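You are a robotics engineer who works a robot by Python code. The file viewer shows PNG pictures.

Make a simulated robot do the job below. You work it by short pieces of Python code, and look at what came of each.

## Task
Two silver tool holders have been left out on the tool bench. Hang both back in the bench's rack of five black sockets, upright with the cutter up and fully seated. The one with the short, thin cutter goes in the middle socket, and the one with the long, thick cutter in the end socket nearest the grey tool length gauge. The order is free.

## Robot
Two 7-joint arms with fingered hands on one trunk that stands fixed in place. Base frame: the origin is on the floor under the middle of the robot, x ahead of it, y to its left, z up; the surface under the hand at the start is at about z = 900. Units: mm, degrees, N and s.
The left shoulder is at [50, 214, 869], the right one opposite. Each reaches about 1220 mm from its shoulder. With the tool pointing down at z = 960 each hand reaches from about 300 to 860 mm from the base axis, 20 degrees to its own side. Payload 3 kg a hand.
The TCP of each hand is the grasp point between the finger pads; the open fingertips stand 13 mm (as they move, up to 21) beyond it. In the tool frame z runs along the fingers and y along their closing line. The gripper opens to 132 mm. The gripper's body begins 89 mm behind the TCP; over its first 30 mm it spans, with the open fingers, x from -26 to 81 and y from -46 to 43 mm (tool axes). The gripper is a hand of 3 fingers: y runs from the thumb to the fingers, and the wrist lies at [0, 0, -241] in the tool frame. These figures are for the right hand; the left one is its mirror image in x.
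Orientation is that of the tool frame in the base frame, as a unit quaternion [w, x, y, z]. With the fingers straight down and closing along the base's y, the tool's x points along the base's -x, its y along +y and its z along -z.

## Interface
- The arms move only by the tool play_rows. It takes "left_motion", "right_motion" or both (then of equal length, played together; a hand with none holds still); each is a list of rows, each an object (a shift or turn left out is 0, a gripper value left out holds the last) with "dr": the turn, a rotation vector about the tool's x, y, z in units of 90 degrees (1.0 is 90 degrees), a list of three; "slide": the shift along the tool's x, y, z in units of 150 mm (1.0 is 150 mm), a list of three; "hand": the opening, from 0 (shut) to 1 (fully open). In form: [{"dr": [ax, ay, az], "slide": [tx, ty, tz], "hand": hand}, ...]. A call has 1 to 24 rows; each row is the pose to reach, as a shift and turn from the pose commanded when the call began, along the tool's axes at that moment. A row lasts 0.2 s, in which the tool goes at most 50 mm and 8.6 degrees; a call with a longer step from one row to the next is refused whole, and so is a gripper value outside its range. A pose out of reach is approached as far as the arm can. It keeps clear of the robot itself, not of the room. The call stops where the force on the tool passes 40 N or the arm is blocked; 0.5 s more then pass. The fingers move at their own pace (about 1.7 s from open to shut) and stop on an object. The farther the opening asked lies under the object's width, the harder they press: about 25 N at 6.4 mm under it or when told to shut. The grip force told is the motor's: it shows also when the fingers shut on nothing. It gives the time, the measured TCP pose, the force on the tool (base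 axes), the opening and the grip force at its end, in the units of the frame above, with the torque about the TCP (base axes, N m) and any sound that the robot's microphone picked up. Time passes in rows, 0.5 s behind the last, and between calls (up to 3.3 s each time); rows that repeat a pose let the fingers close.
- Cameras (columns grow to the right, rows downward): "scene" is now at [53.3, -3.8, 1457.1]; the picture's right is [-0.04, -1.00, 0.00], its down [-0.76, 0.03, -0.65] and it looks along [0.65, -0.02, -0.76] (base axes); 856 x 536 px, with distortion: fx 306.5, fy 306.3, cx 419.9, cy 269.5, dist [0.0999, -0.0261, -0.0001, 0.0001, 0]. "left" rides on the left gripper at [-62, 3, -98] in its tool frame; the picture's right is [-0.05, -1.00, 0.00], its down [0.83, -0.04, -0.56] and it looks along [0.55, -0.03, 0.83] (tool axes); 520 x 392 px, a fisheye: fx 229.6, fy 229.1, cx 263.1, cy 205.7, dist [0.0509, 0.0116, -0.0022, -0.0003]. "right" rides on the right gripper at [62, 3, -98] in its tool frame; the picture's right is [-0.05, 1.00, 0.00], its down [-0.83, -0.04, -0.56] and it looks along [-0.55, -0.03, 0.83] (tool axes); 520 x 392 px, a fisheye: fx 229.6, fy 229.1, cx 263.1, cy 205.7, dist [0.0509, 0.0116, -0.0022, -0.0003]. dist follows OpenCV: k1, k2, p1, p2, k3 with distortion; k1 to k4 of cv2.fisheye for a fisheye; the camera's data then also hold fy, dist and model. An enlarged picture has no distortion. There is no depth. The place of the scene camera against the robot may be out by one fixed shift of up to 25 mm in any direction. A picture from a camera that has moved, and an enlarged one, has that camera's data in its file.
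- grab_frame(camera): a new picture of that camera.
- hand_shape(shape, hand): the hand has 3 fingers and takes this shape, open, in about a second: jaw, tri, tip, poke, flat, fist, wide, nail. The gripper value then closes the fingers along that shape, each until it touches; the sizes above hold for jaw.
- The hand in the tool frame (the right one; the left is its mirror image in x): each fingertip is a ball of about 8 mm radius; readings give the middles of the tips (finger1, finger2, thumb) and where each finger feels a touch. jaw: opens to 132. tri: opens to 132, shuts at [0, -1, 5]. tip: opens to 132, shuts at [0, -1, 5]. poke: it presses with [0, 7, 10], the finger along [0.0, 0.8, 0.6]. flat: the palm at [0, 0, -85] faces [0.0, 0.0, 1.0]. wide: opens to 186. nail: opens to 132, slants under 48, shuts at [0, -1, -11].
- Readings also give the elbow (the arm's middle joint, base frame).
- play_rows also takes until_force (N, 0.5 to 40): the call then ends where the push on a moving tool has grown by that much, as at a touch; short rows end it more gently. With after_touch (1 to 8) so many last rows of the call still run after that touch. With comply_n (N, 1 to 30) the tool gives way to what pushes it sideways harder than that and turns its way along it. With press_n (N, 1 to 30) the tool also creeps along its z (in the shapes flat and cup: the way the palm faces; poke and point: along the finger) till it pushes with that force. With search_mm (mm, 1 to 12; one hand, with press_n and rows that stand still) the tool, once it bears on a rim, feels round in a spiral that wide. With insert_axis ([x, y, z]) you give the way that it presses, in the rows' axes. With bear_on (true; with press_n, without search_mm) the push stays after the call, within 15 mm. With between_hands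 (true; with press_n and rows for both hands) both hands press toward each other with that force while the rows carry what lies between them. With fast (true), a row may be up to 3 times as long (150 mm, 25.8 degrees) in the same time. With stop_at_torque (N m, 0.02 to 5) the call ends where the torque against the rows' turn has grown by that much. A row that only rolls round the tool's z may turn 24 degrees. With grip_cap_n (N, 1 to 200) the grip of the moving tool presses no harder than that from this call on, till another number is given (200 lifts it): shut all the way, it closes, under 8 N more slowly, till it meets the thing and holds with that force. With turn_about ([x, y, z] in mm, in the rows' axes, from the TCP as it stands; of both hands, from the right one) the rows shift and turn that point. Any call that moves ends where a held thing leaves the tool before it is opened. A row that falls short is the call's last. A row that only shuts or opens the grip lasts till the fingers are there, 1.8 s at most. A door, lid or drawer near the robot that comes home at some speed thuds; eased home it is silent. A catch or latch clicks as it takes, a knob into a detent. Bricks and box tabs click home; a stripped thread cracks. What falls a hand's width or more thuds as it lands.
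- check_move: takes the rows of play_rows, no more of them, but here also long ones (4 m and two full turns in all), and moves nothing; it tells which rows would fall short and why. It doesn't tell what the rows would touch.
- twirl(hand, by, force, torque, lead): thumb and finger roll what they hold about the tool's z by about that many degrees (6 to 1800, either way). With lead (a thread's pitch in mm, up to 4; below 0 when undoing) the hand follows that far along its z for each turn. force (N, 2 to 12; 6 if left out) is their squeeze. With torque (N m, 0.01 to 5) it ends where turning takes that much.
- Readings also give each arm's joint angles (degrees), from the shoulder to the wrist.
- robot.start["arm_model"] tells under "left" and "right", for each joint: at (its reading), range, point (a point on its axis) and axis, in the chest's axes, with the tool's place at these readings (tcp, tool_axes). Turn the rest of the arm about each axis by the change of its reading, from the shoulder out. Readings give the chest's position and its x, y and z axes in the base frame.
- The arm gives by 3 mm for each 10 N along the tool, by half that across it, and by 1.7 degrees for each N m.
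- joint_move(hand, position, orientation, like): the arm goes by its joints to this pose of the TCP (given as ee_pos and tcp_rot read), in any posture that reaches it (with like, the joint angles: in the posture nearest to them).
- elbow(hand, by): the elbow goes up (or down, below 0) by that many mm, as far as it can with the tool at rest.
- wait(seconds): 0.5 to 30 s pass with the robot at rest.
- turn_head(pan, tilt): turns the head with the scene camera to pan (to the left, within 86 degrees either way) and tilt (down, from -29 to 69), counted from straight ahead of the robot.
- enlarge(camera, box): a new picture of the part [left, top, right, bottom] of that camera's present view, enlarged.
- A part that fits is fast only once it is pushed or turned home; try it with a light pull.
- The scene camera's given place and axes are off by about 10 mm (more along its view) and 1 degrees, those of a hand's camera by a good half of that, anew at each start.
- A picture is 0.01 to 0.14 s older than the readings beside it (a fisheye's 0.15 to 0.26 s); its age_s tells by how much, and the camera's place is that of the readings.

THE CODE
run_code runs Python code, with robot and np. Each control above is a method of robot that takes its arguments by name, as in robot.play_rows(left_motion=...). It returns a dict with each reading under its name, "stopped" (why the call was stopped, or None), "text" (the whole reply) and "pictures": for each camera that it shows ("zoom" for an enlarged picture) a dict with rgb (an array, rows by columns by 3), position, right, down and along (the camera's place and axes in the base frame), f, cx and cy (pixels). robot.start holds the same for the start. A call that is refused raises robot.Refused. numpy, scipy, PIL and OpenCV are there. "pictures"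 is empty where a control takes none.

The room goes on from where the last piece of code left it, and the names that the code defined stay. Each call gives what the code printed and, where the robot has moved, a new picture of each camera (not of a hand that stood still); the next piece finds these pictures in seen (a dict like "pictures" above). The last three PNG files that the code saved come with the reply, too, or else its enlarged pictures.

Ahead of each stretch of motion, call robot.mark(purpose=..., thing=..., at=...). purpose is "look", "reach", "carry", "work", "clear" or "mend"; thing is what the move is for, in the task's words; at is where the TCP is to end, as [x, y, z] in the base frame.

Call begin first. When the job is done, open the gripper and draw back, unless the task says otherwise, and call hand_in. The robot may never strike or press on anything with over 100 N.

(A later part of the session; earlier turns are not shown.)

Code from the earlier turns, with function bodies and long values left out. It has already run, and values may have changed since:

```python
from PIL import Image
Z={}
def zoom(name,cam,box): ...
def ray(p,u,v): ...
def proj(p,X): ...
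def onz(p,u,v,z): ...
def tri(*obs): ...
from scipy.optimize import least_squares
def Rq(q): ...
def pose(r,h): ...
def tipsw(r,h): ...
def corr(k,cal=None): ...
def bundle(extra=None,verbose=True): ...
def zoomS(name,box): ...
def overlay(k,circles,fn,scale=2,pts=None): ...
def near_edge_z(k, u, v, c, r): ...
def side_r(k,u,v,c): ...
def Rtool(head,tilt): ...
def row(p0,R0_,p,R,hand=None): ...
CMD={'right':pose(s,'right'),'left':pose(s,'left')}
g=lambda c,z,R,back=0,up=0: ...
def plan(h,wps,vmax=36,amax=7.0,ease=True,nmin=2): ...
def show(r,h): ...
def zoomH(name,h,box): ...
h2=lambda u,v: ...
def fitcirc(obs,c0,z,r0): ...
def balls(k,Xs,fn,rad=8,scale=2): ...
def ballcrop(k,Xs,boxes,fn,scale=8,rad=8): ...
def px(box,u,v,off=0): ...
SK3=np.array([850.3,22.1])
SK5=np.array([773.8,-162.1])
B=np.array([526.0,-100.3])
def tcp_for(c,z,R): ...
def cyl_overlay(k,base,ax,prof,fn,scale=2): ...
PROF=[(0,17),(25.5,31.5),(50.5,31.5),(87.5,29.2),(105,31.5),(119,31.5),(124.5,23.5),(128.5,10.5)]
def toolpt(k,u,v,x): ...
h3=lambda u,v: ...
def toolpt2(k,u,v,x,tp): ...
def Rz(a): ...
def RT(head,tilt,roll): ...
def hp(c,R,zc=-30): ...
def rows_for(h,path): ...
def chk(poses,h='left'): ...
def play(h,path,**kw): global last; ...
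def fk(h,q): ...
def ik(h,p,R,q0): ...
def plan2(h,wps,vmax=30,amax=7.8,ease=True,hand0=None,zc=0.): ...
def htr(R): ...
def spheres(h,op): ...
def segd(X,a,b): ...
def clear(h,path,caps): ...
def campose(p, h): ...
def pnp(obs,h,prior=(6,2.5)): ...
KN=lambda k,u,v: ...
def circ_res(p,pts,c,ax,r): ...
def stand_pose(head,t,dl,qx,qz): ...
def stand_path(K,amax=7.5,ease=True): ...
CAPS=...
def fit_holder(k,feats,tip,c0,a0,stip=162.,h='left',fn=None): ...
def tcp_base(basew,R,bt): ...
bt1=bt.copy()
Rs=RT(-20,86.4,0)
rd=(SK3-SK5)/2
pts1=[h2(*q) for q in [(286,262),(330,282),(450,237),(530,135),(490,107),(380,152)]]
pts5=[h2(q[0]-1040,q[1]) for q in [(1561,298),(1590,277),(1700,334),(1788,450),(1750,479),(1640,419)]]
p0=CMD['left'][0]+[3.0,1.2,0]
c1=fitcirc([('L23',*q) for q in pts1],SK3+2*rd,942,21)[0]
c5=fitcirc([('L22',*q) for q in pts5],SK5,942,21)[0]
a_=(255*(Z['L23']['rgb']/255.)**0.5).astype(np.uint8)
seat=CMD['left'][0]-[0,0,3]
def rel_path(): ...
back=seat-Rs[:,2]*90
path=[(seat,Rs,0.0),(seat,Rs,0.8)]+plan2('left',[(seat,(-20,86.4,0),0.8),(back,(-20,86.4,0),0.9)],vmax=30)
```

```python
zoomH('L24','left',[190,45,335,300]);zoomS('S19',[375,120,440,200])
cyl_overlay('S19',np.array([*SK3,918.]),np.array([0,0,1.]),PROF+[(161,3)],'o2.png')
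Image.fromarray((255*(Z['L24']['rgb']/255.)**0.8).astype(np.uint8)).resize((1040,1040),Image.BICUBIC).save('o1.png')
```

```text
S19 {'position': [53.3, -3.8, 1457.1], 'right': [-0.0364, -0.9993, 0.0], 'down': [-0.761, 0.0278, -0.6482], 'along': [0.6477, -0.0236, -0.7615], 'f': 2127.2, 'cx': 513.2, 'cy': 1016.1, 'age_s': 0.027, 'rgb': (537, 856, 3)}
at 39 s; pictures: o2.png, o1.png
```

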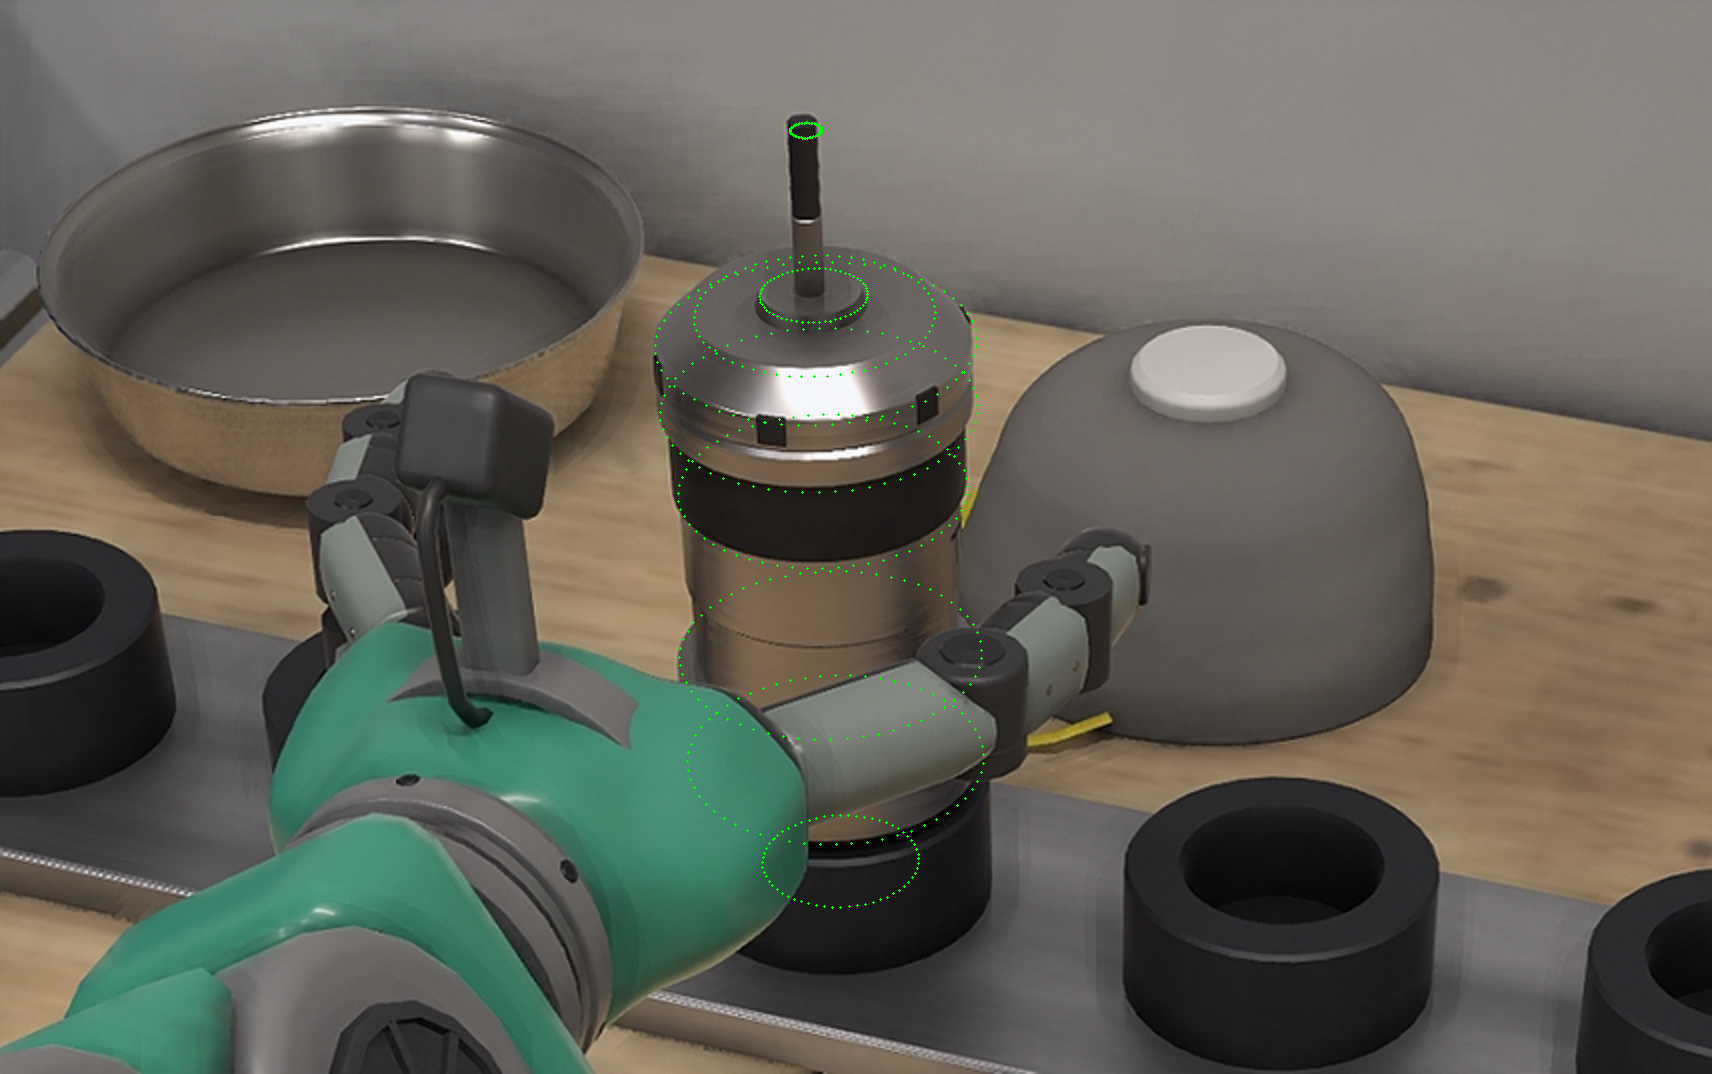

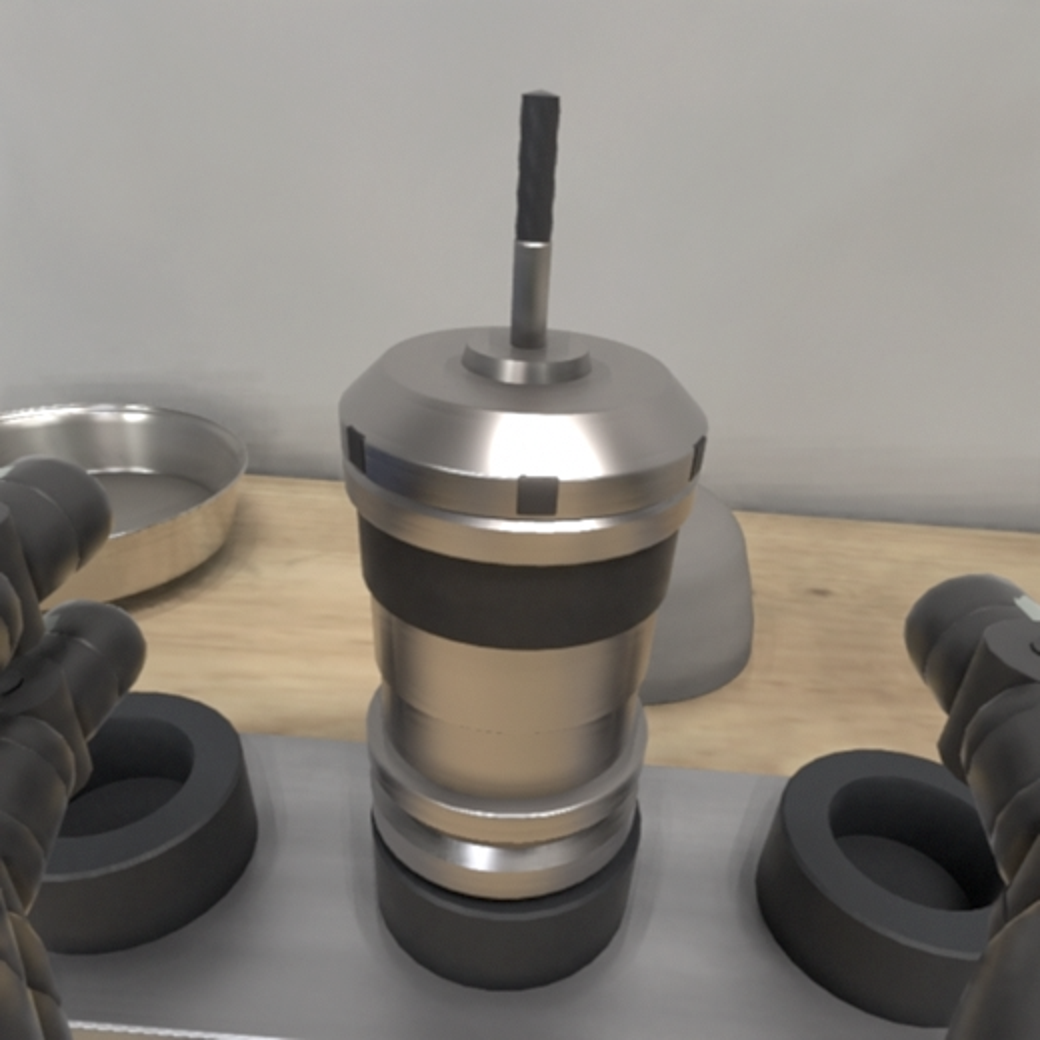

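```python
HB=-85;RB=RT(HB,86,0)
GB=np.array([*B,900.7+95])-RB@np.array([0,0,-48.]);preB=GB-RB[:,2]*115
path=plan2('left',[(CMD['left'][0],(-20,86.4,0),0.9),(np.array([670,24,1010.]),(-52,86,0),0.97),(preB,(HB,86,0),1.0)],vmax=34,amax=7.5)
print(len(path),clear('left',path,CAPS))
r=chk(path+[(GB,RB)])
if 'every row' in r['text']:
    robot.mark(purpose='reach',thing='tool holder with the long, thick cutter',at=GB.round(0).tolist())
    r=play('left',path)
```

```text
11 {'thickbody': (np.float64(31.0), 7, 6), 'thickcut': (np.float64(56.0), 7, 6), 'fork': (np.float64(208.0), 2, 6), 'fork2': (np.float64(209.0), 2, 6), 's4': (np.float64(63.0), 0, 6), 's5': (np.float64(119.0), 0, 6), 'thin': (np.float64(36.0), 0, 5), 'thincut': (np.float64(64.0), 0, 5), 'tray': (np.float64(48.0), 3, 3), 's2': (np.float64(55.0), 0, 4), 'table': (54, 10, 3)}
every row is in reach
t 41.5 stopped None | pos [ 520.8  -33.  1002.1] err [0.6 0.7 1.7] rot err [ 0.07 -0.01  0.33]
 F [0.4, 0.0, 0.0] T [-0.01, 0.02, 0.02] w 131.1 grip 0.0 tips [[-11.8, 73.6, 4.6], [12.1, 74.1, 4.8], [0.7, -75.5, 3.1]]
 other: {"left joints allow a turn about the tool's z of": [300.0, -60.0]} joints [9.8, 11.7, 5.9, 31.9, -105.0, -26.8, 108.6] elbow [412.4, 321.0, 1249.4]
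[]
at 41 s; pictures: scene, left
```

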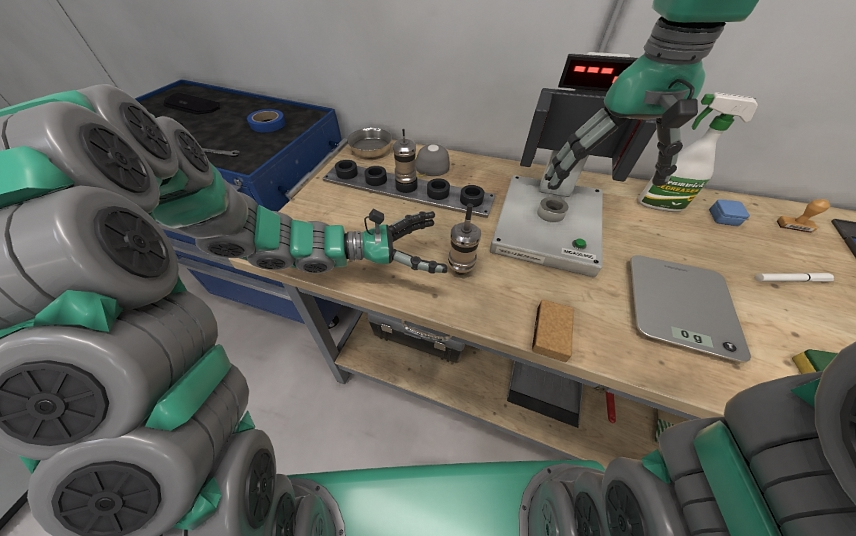

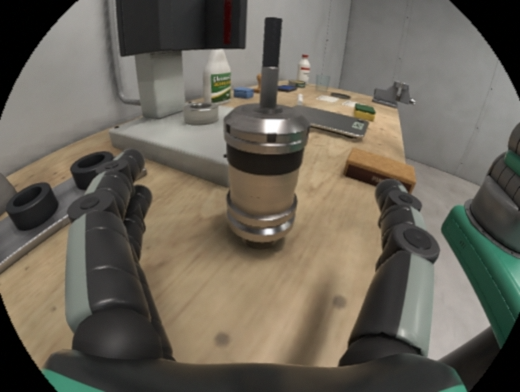

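```python
zoomH('L25','left',[195,10,335,260])
pt,Rt=campose(Z['L25'],'left');print(pt,CMD['left'][0])
cyl_overlay('L25',np.array([*B,900.7]),np.array([0,0,1.]),PROF+[(188.5,6)],'o1.png')
```

```text
[ 518.00078328  -33.14010404 1000.84017983] [ 520.17478981  -33.7175428  1000.37368374]
at 41 s; pictures: o1.png
```

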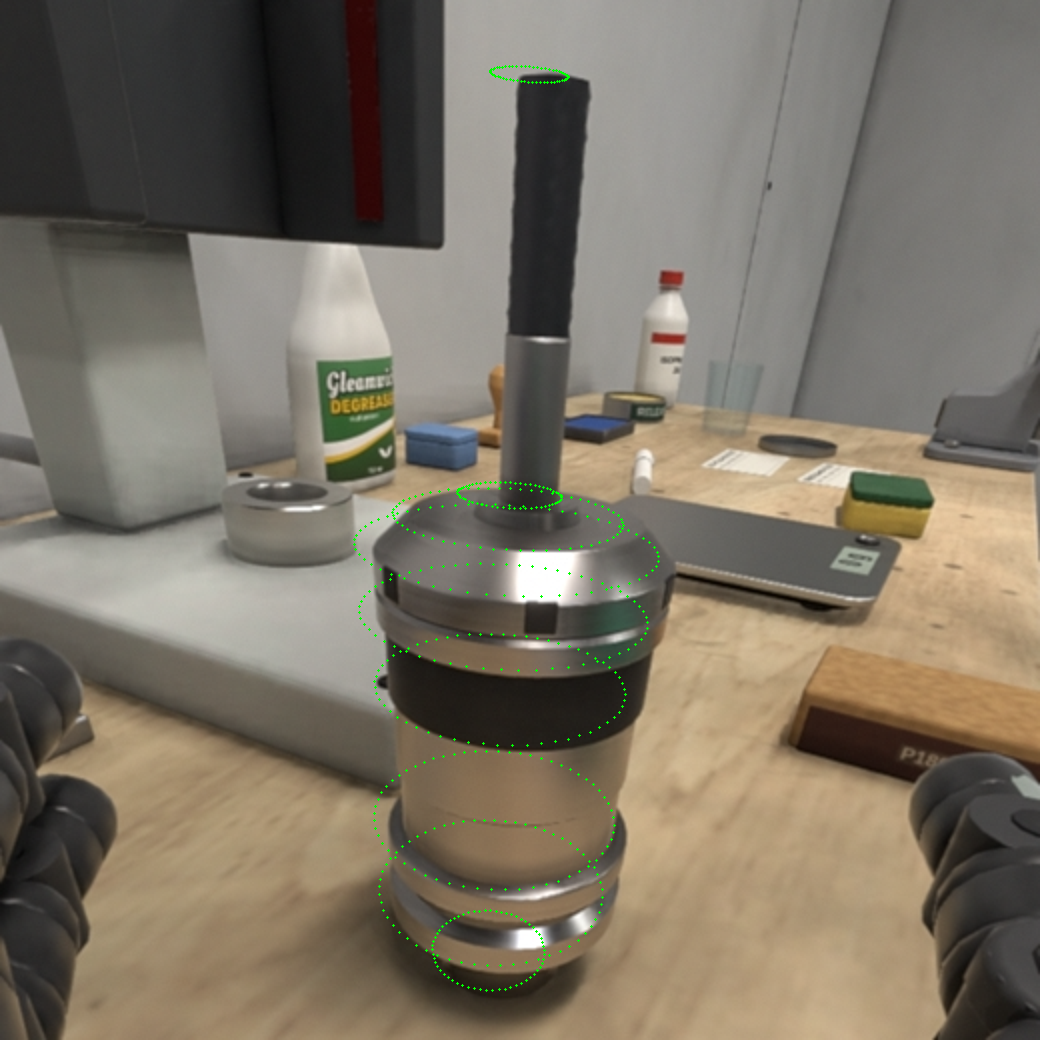

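```python
b,a,bt,at=fit_holder('L25',[(119,31.5,[(374,547),(440,592),(540,602),(630,594),(677,565)]),(128.5,10.3,[(476,497),(579,503)]),(105,31.5,[(400,647),(520,673),(620,667)]),(87.5,29.2,[(400,715),(520,749),(610,732)]),(49,31.3,[(388,825),(510,897),(627,840)]),(25.5,31.3,[(400,922),(500,973),(600,945)])],(554,79),np.array([*B,900.7]),np.array([0,0,1.]),stip=188.0,fn='o1.png')
g95=bt+95*at;print('s95 in tool',g95.round(1),'planned',(RB.T@(np.array([*B,995.7])-CMD['left'][0])).round(1))
```

```text
res [-0.  -0.6  1.2  0.2  0.1  0.1 -0.1  0.2  0.2 -1.   0.5  0.6 -0.8 -1.3
  0.3 -1.3 -0.1  0.3  0.7  1.2  0.5  0.1  0.6]
world base [521.6 -98.7 900.2] axis [ 0.005 -0.004  1.   ] elev 89.6
tool base [95.9 -2.3 72.4] axis [-0.998  0.006 -0.064] s78 [18.1 -1.8 67.4] delta 3.7
s95 in tool [ 1.1 -1.8 66.3] planned [ 0. -0. 67.]
at 41 s; pictures: o1.png
```

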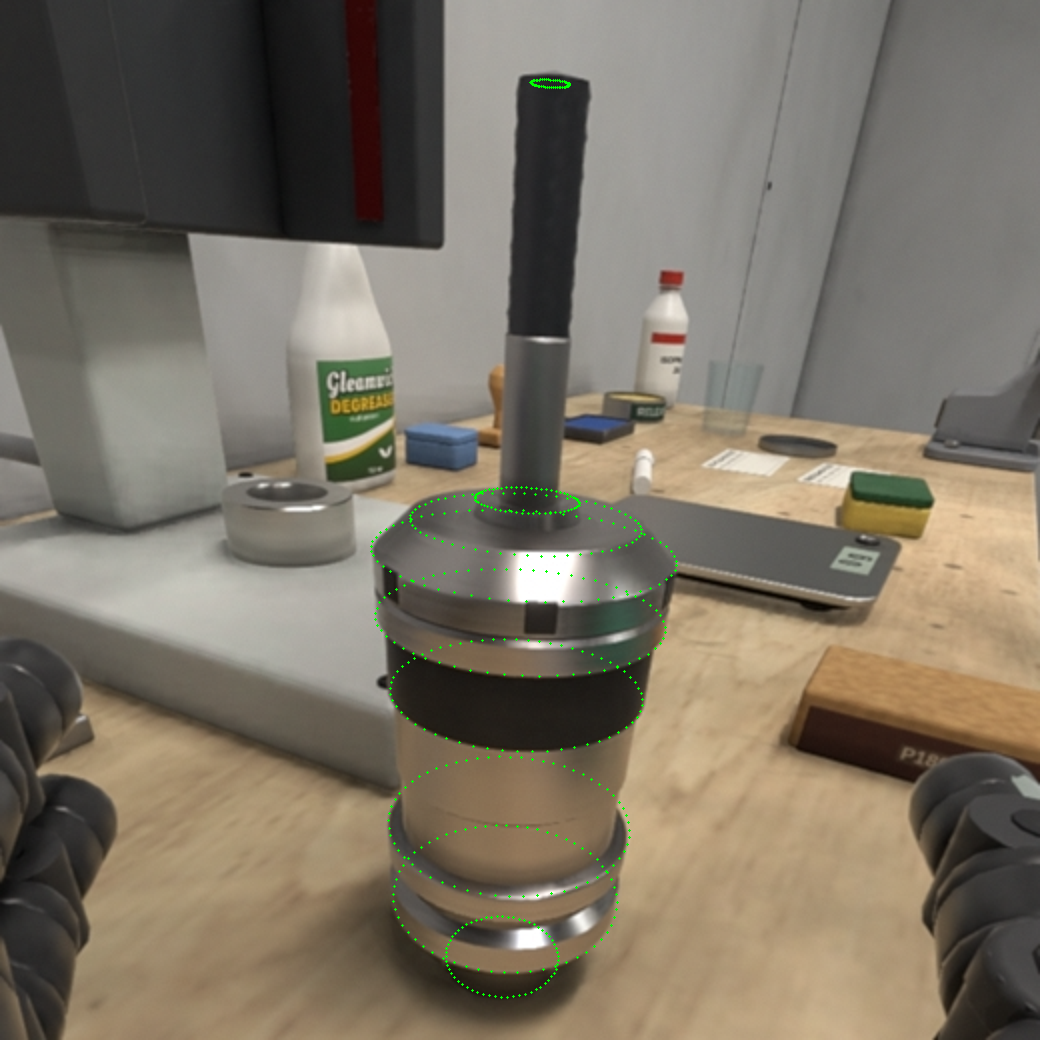

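```python
GB=CMD['left'][0]+RB@(g95-np.array([0.5,-0.7,-48.5]));print(GB)
robot.mark(purpose='reach',thing='tool holder with the long, thick cutter',at=GB.round(0).tolist())
p0=CMD['left'][0]
path=plan2('left',[(p0,(HB,86,0),1.0),((p0+GB)/2,(HB,86,0),0.95),(GB,(HB,86,0),0.7)],vmax=26)
r=play('left',path+[(GB,RB,0.0),(GB,RB,0.0)])
```

```text
[ 529.10160619 -147.83937832  991.77713369]
t 47.4 stopped None | pos [ 530.2 -149.   991.3] err [ 1.1 -1.2 -0.5] rot err [0.01 0.05 0.05]
 F [2.1, -1.6, -0.4] T [-0.02, 0.0, -0.08] w 5.9 grip 24.8 tips [[-11.9, 7.2, 1.1], [12.4, 1.7, 2.2], [0.4, -3.9, 1.1]]
 other: {'left_mean force': [2.1, -1.35, 0.36], 'left_touch': [[-12.2, 30.9, -54.1], [10.9, 29.4, -50.7], [-0.1, -18.9, -28.6]], 'right_mean force': [0.07, -0.02, -0.09], "left joints allow a turn about the tool's z of": [290.0, -60.0]} joints [-7.1, 12.5, 10.4, 31.6, -96.1, -23.5, 105.7] elbow [437.8, 238.0, 1228.9]
[]
at 47 s; pictures: scene, left
```

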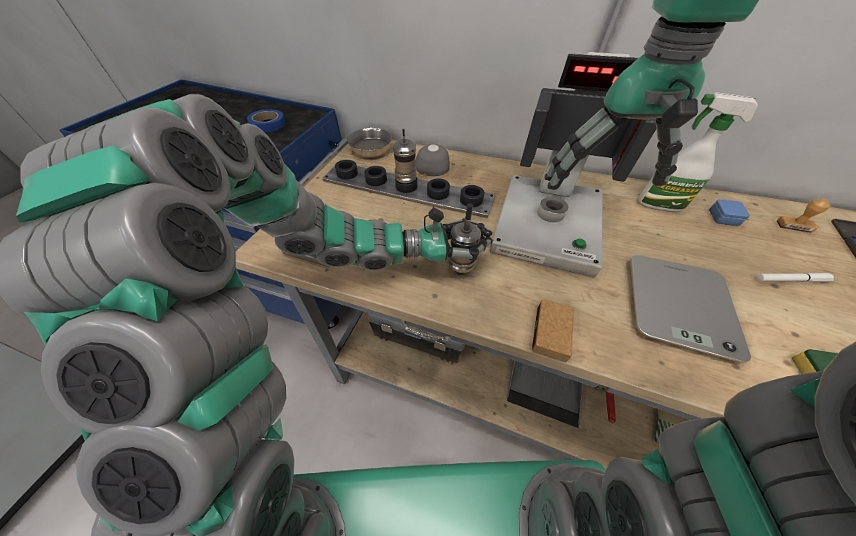

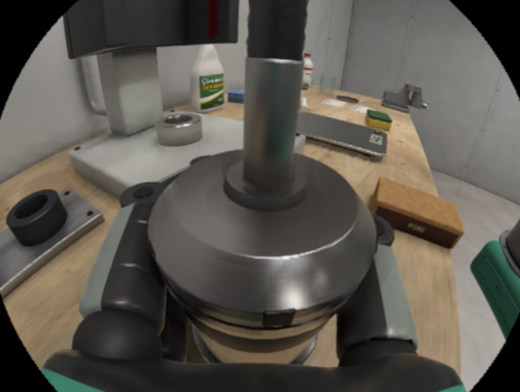

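```python
R5_=RT(-55,86.4,0)
robot.mark(purpose='carry',thing='tool holder with the long, thick cutter',at=tcp_base((*SK5,918),R5_,bt1).round(0).tolist())
r=play('left',[(GB+[0,0,dz],RB,None) for dz in (2,5,9,13,17,20,22)])
zoomH('L26','left',[135,0,395,380])
Image.fromarray(Z['L26']['rgb']).resize((1040,1040),Image.BICUBIC).save('o1.png')
```

```text
t 49.4 stopped None | pos [ 530.9 -147.5 1013.2] err [ 1.8  0.3 -0.6] rot err [-0.17  0.33  0.23]
 F [0.0, 0.1, -15.0] T [-0.74, -0.09, 0.02] w 5.7 grip 24.7 tips [[-11.9, 7.2, 1.1], [12.4, 1.7, 2.2], [0.4, -3.9, 1.1]]
 other: {'left_touch': [[-11.9, 31.3, -54.7], [11.8, 28.6, -50.9], [0.6, -19.5, -27.3]], "left joints allow a turn about the tool's z of": [300.0, -60.0]} joints [-7.1, 11.5, 10.3, 31.6, -96.1, -23.3, 108.7] elbow [427.6, 239.2, 1246.3]
[]
at 49 s; pictures: scene, left, o1.png
```

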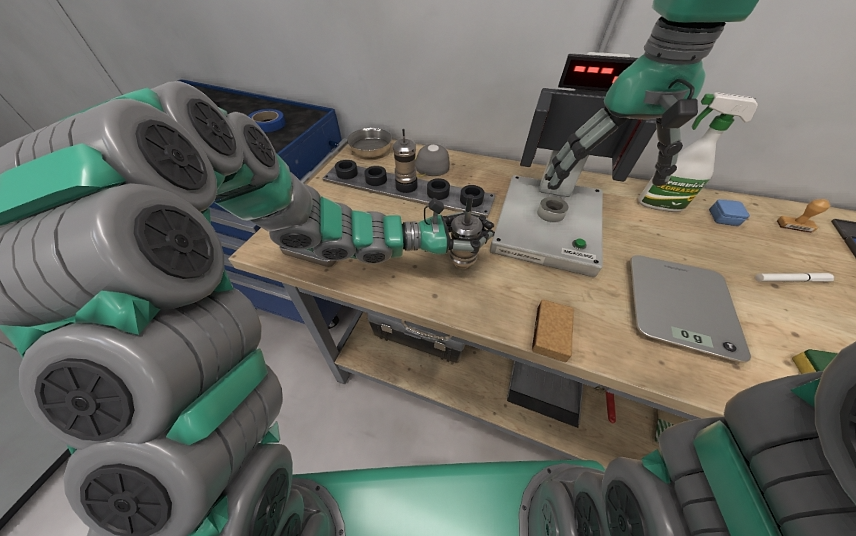

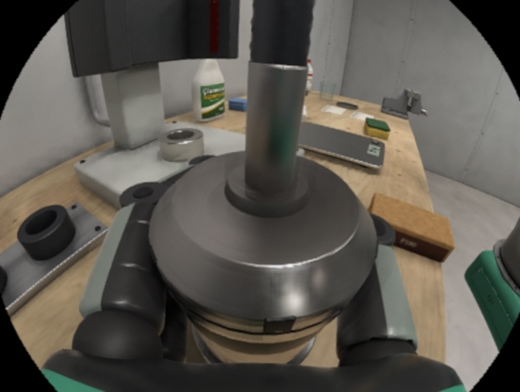

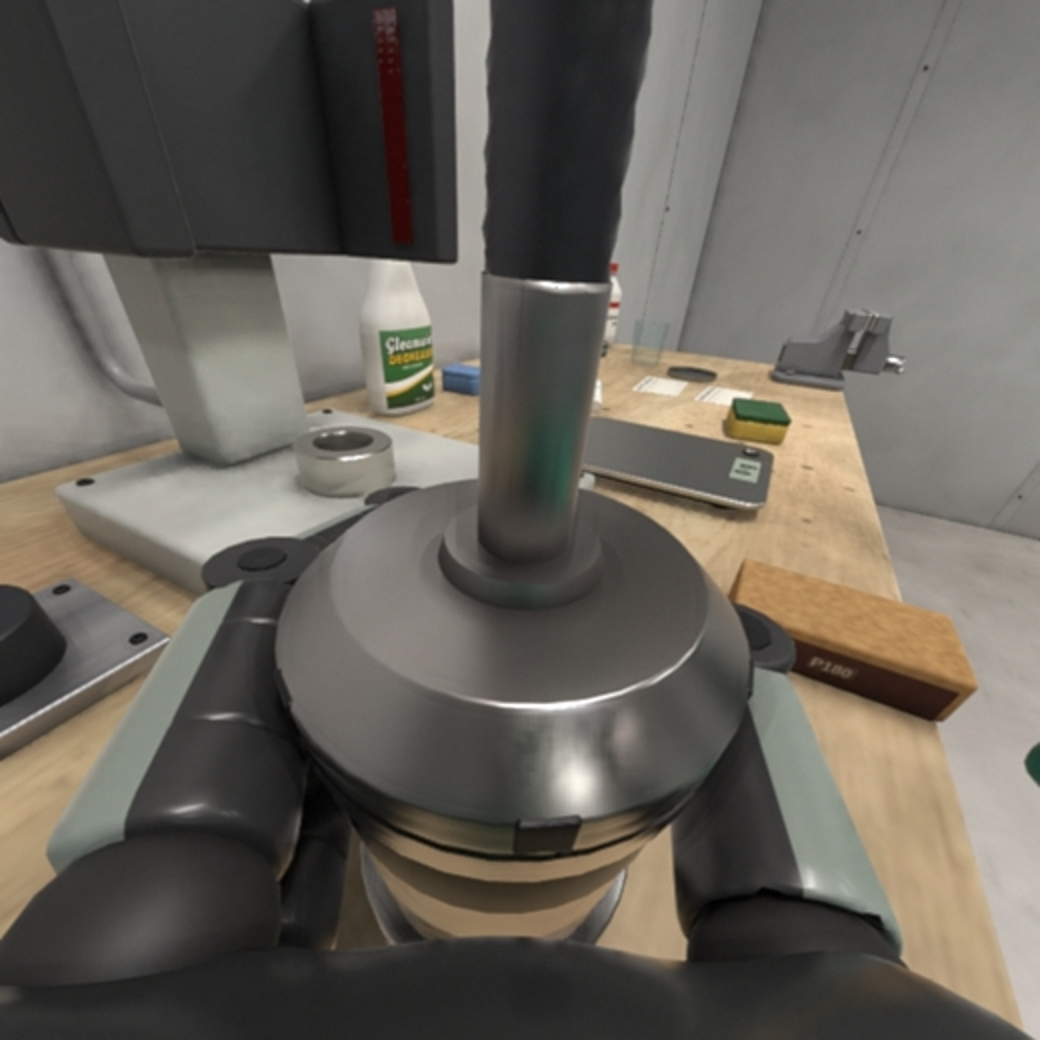

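```python
pt,Rt=campose(Z['L26'],'left')
b,a,bt2,at2=fit_holder('L26',[(124.5,23.7,[(330,580),(420,682),(530,707),(640,686),(705,600),(470,480),(620,503)]),(128.5,10.3,[(445,543),(520,585),(600,552)]),(119,31.5,[(277,640),(340,762),(480,816),(640,800),(750,660)]),(105,31.5,[(420,866),(520,882),(600,866)]),(87.5,29.2,[(440,900),(500,911),(570,901)]),(49,31.3,[(364,885),(625,888)])],None,pt+Rt@np.array([96,0,-43.]),Rt@np.array([-1,0,-0.06]),fn='o1.png',stip=188.0)
zoomS('S20',[425,190,510,285]);cyl_overlay('S20',b,a,PROF+[(188,6)],'o2.png')
```

```text
res [ 0.   0.1 -0.2  0.1  0.  -0.   0.3  0.3 -0.2  0.7 -0.2 -0.7 -0.1 -0.2
 -0.3 -0.7  0.2  0.  -0.1  0.3  0.2  0.3  0.2  0.2]
world base [ 526.4 -101.8  923.2] axis [-0.009  0.016  1.   ] elev 88.9
tool base [ 94.7   1.1 -40.8] axis [-0.996 -0.01  -0.084] s78 [ 17.    0.3 -47.4] delta 4.8
S20 {'position': [53.4, -3.8, 1457.1], 'right': [-0.0364, -0.9993, 0.0], 'down': [-0.761, 0.0278, -0.6481], 'along': [0.6477, -0.0236, -0.7615], 'f': 1738.8, 'cx': 160.0, 'cy': 448.4, 'age_s': 0.043, 'rgb': (537, 856, 3)}
at 49 s; pictures: o1.png, o2.png
```

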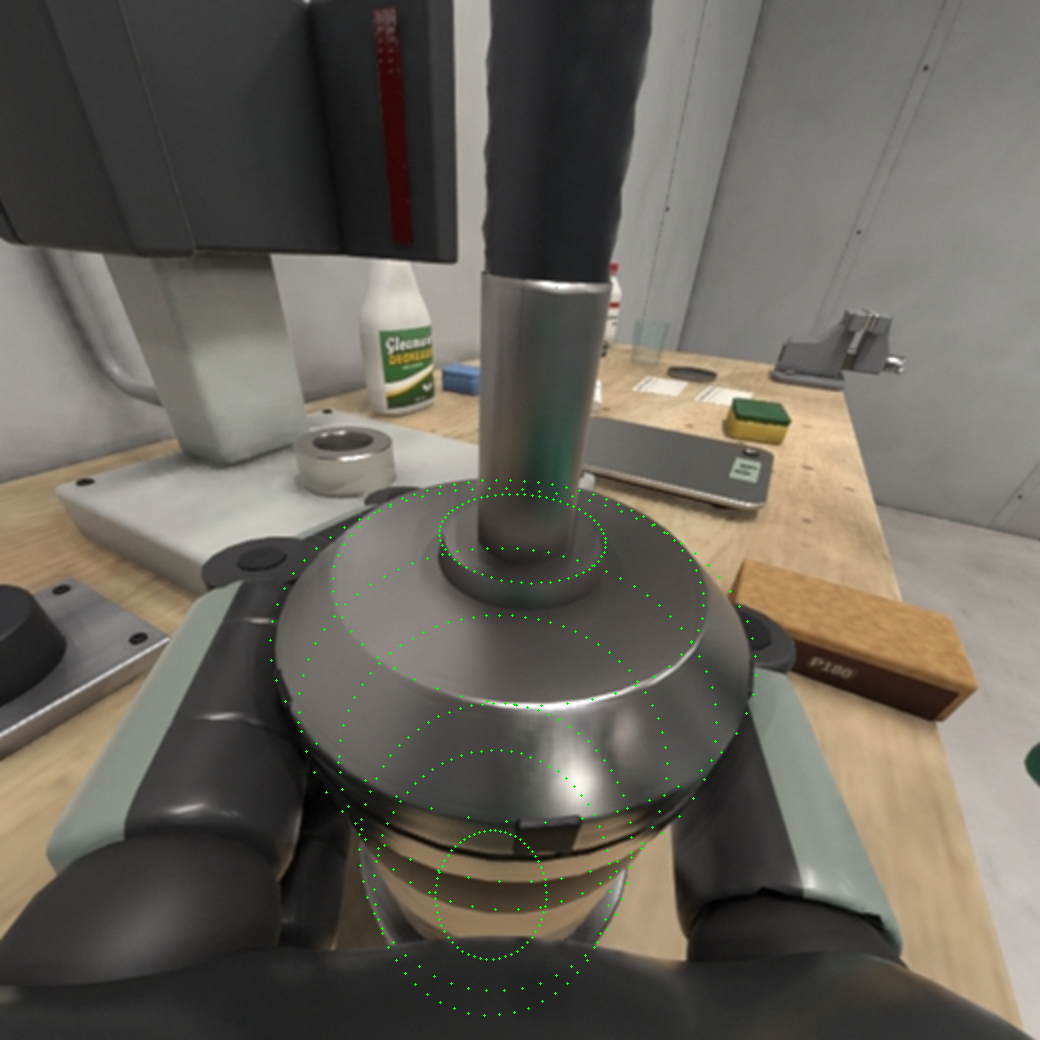

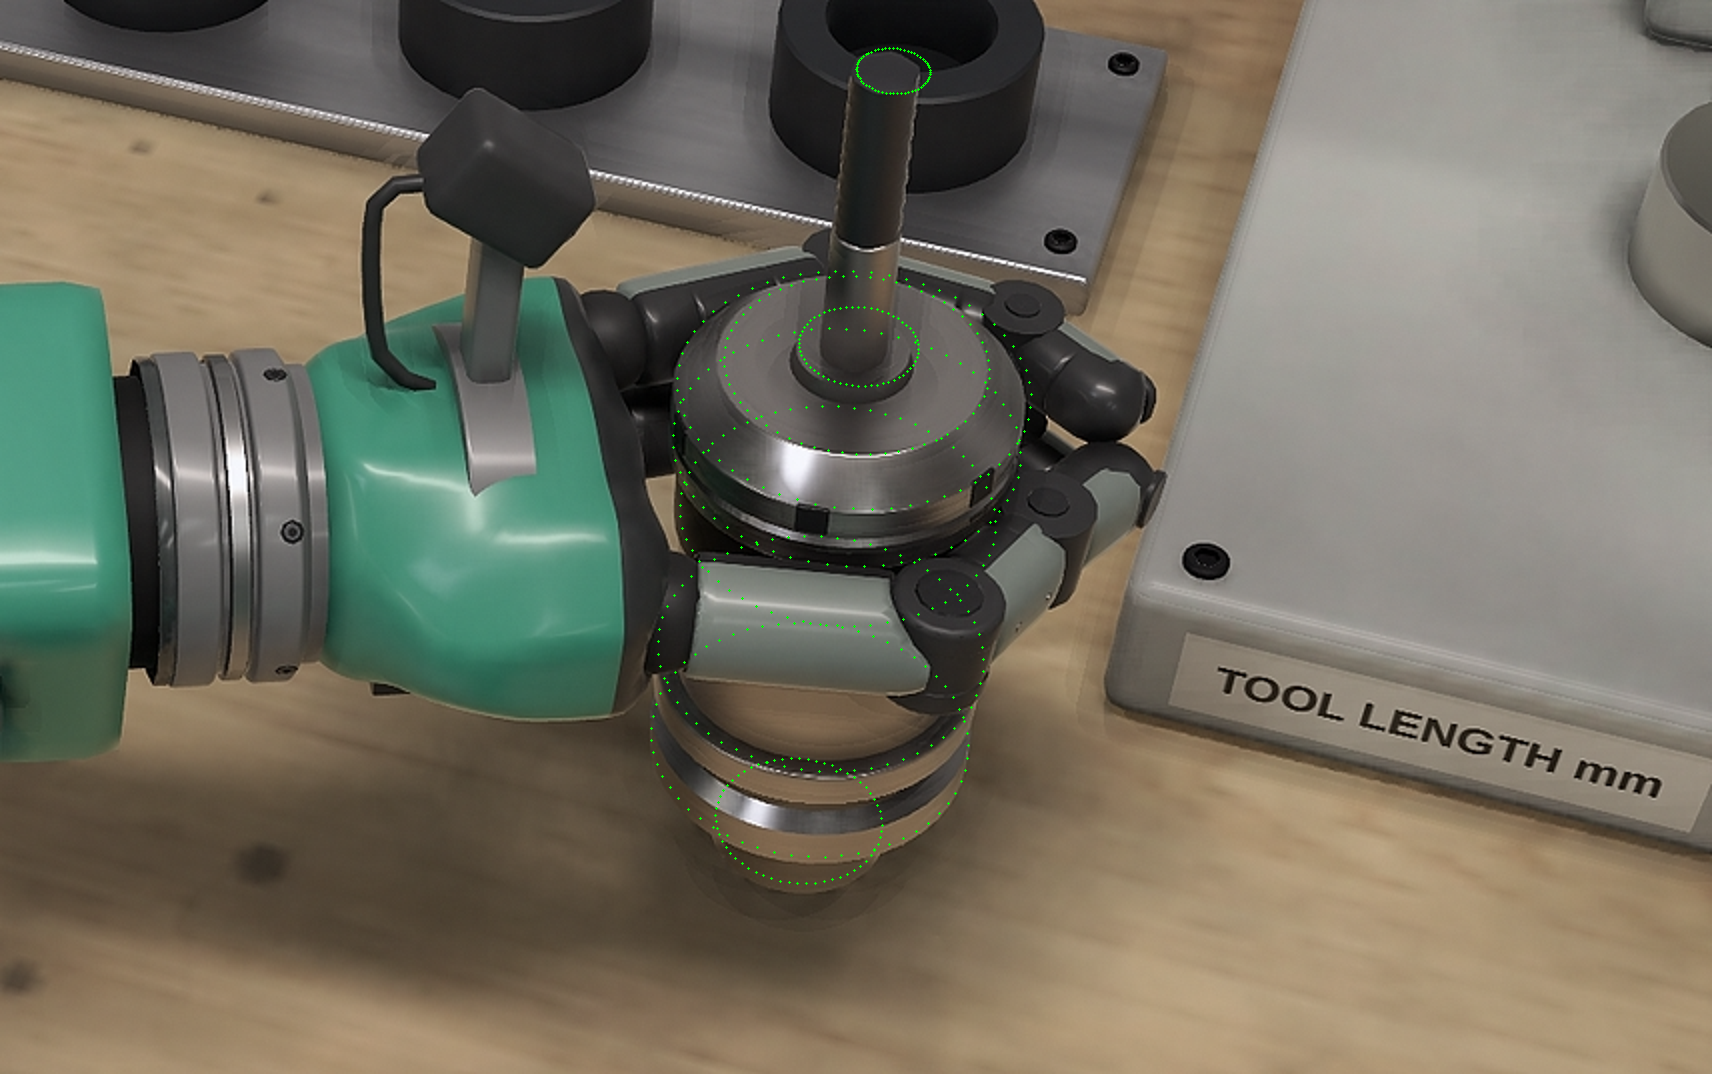

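```python
R5_=RT(-52,85.3,0)
above=tcp_base((*SK5,954),R5_,bt2);print(above,R5_@at2)
wps=[(CMD['left'][0],(HB,86,0),0),(tcp_base((565,-103,950),RT(-80,85.8,0),bt2),(-80,85.8,0),0),(tcp_base((680,-122,960),RT(-65,85.5,0),bt2),(-65,85.5,0),0),(above,(-52,85.3,0),0)]
path=plan2('left',wps,vmax=21,amax=4)
CAP2={k:v for k,v in CAPS.items() if not k.startswith('thick')}
print(len(path),clear('left',path,CAP2))
print(clear('left',[(above-[0,0,36]-R5_[:,2]*d,R5_,0.8) for d in (0,30,60,90,120)],CAP2))
for p,R,_ in path: print((p+R@bt2).round(0),end=' ')
r=chk(path)
if 'every row' in r['text']:
    robot.mark(purpose='carry',thing='tool holder with the long, thick cutter',at=(above-[0,0,36]).round(0).tolist())
    r=play('left',path)
```

```text
[ 802.78141408 -200.95857132 1045.082887  ] [-0.0096656  -0.00459503  0.99994273]
16 {'fork': (np.float64(56.0), 10, 12), 'fork2': (np.float64(57.0), 10, 12), 's4': (np.float64(75.0), 15, 1), 's5': (np.float64(62.0), 15, 1), 'thin': (np.float64(95.0), 15, 2), 'thincut': (np.float64(120.0), 15, 2), 'tray': (np.float64(97.0), 0, 3), 's2': (np.float64(202.0), 15, 3), 'table': (73, 0, 3)}
{'fork': (np.float64(67.0), 1, 12), 'fork2': (np.float64(59.0), 0, 6), 's4': (np.float64(38.0), 1, 7), 's5': (np.float64(31.0), 0, 1), 'thin': (np.float64(71.0), 4, 10), 'thincut': (np.float64(99.0), 4, 11), 'tray': (np.float64(99.0), 4, 3), 's2': (np.float64(176.0), 4, 7), 'table': (66, 0, 3)}
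[ 532. -101.  927.] [ 543. -101.  938.] [ 559. -103.  948.] [ 577. -104.  952.] [ 596. -106.  955.] [ 614. -109.  957.] [ 632. -112.  958.] [ 651. -115.  959.] [ 669. -119.  960.] [ 687. -124.  960.] [ 705. -130.  960.] [ 723. -137.  959.] [ 740. -145.  958.] [ 758. -153.  956.] [ 769. -159.  955.] [ 774. -162.  954.] every row is in reach
t 53.5 stopped None | pos [ 803.1 -200.2 1044.5] err [ 0.3  0.8 -0.6] rot err [ 0.26 -0.32 -0.06]
 F [0.2, -0.1, -15.0] T [-0.61, -0.46, 0.01] w 5.9 grip 24.8 tips [[-12.2, 7.1, 1.4], [12.4, 1.7, 2.2], [0.4, -3.9, 1.1]]
 other: {'left_touch': [[-11.9, 31.2, -56.6], [11.7, 28.5, -51.7], [-0.4, -18.6, -27.9]], "left joints allow a turn about the tool's z of": [290.0, -60.0]} joints [-38.2, 14.3, 24.1, 21.5, -74.4, -13.0, 111.3] elbow [468.3, 145.9, 1216.4]
[]
at 53 s; pictures: scene, left
```

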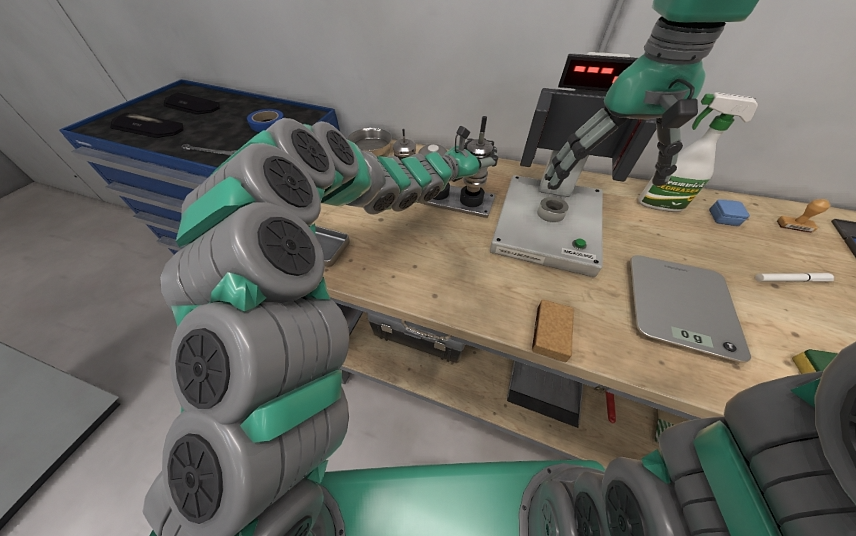

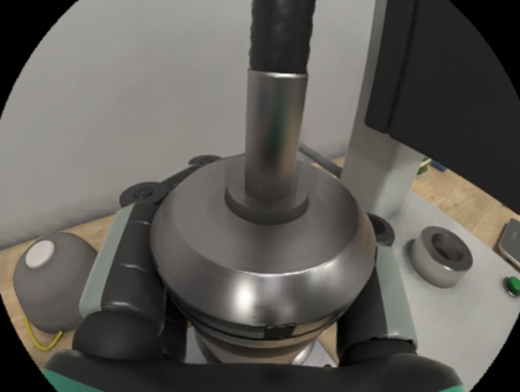

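```python
zoomS('S21',[445,140,510,215]);zoomH('R9','right',[305,222,385,302])
pt,Rt=pose(last,'left');bw=pt+Rt@bt2;aw=Rt@at2;print(bw,aw)
cyl_overlay('S21',bw,aw,PROF[:3],'o1.png');cyl_overlay('R9',bw,aw,PROF[:3],'o2.png')
```

```text
S21 {'position': [53.5, -3.8, 1457.1], 'right': [-0.0364, -0.9993, 0.0], 'down': [-0.7611, 0.0277, -0.648], 'along': [0.6476, -0.0236, -0.7616], 'f': 2239.7, 'cx': 12.3, 'cy': 930.7, 'age_s': 0.057, 'rgb': (537, 856, 3)}
[ 774.66078027 -160.90447787  953.43367279] [-0.01518404 -0.00905527  0.99984371]
at 53 s; pictures: o1.png, o2.png
```

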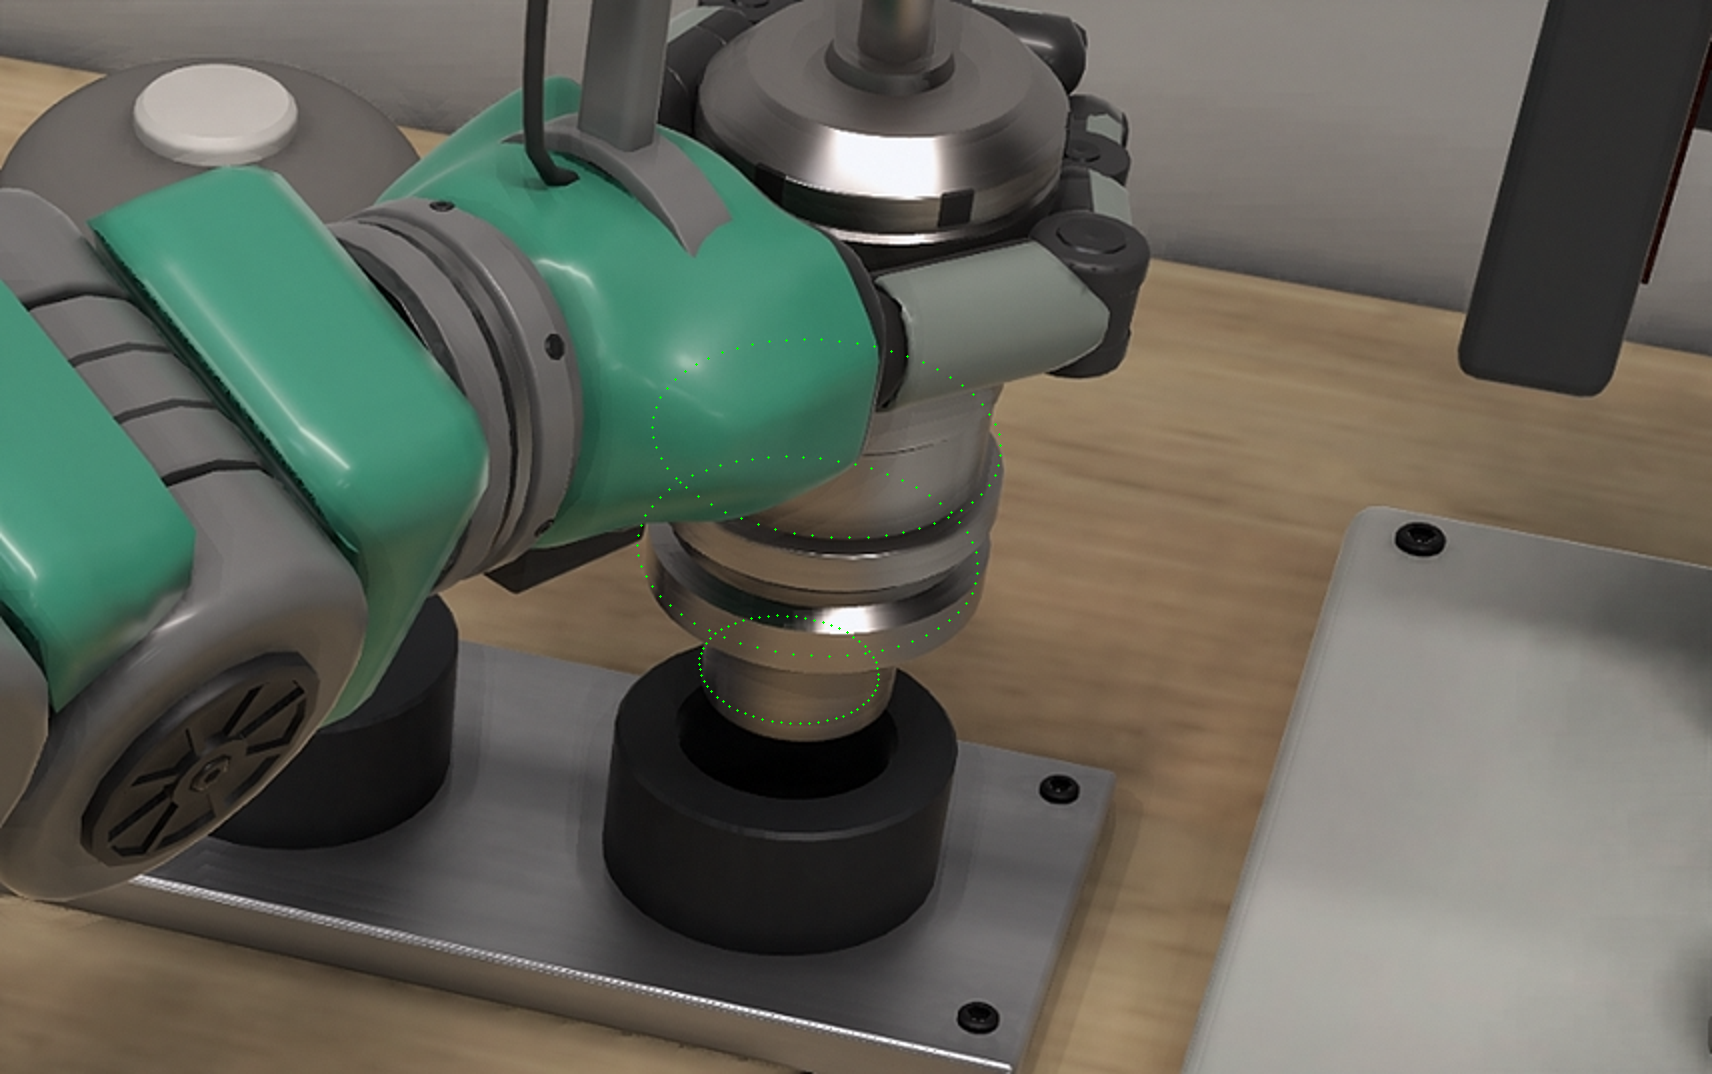

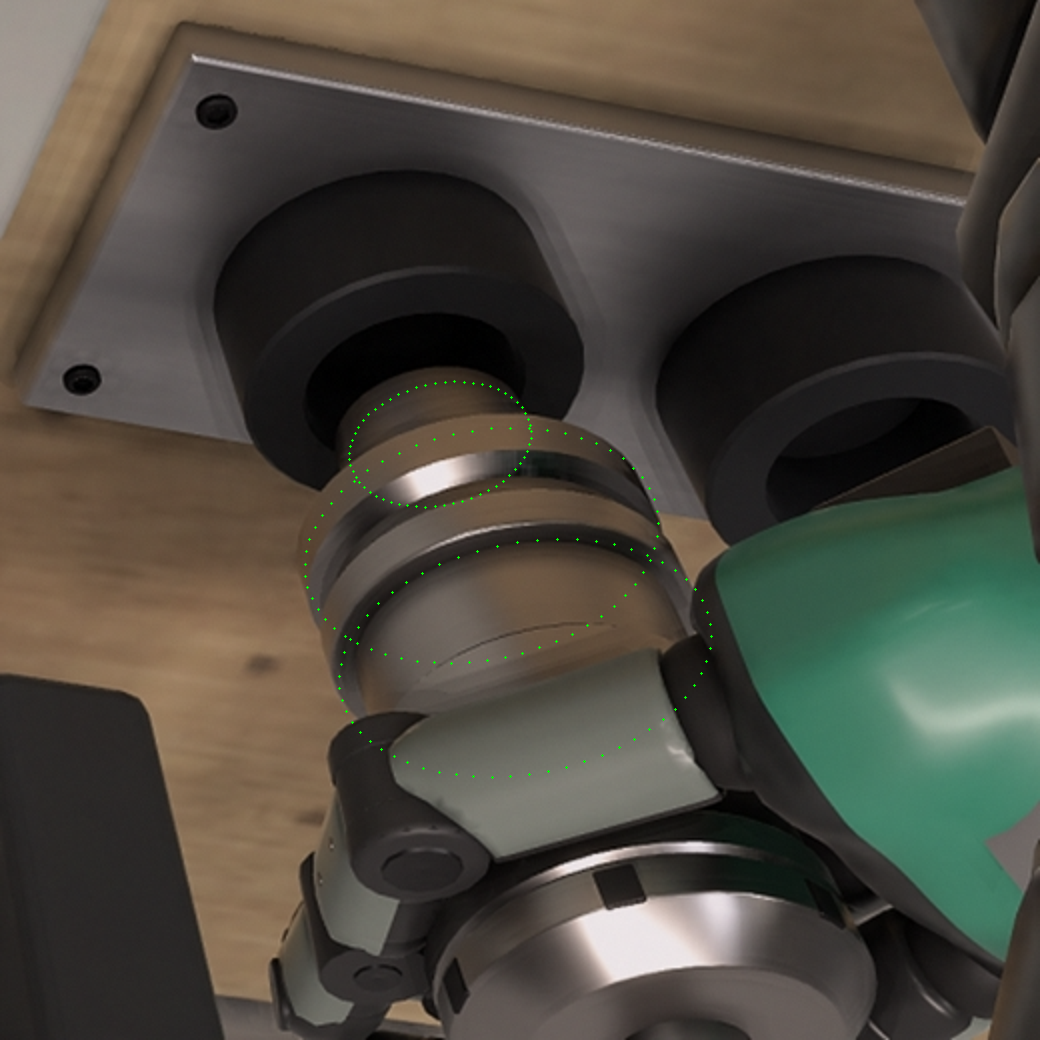

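```python
def fit2(feats,x0,axis,fixz=None):
    def res(x):
        c=np.array(x) if fixz is None else np.r_[x[:2],fixz];r=[]
        for k,sd,rad,pts in feats: r+=circ_res(corr(k),[h2(*q) for q in pts],c+axis*sd,axis,rad)
        return r
    so=least_squares(res,x0);print(so.x.round(1),np.round(so.fun,1));return so.x
up=np.array([0,0,1.])
sk=fit2([('S21',0,21.2,[(679,730),(720,780),(800,798),(870,780),(899,742)]),('R9',0,21.2,[(304,402),(350,338),(430,313),(500,330),(525,378)])],[*SK5,940],up)
hb=fit2([('S21',0,17,[(712,695),(750,729),(805,741),(860,727),(884,700)]),('R9',0,17,[(337,432),(380,385),(450,367),(510,385)]),
         ('S21',25,31.3,[(650,585),(720,648),(820,672),(920,652),(983,590)]),('R9',25,31.3,[(299,545),(360,458),(490,413),(600,436),(655,500)])],bw,aw)
print('offset',(sk-hb).round(1))
```

```text
[ 773.2 -162.1  940.5] [-0.3  0.3  0.3  0.   0.1  0.  -0.4 -0.2  0.   0. ]
[ 771.8 -161.8  952.3] [-0.3  0.6  1.1  0.5  0.2  1.2  0.2 -0.1  0.3 -0.1 -0.1  0.1 -1.1  0.1
 -0.1 -0.8 -0.5 -0.6  1. ]
offset [  1.4  -0.2 -11.7]
at 53 s; pictures: none, as the robot has not moved
```

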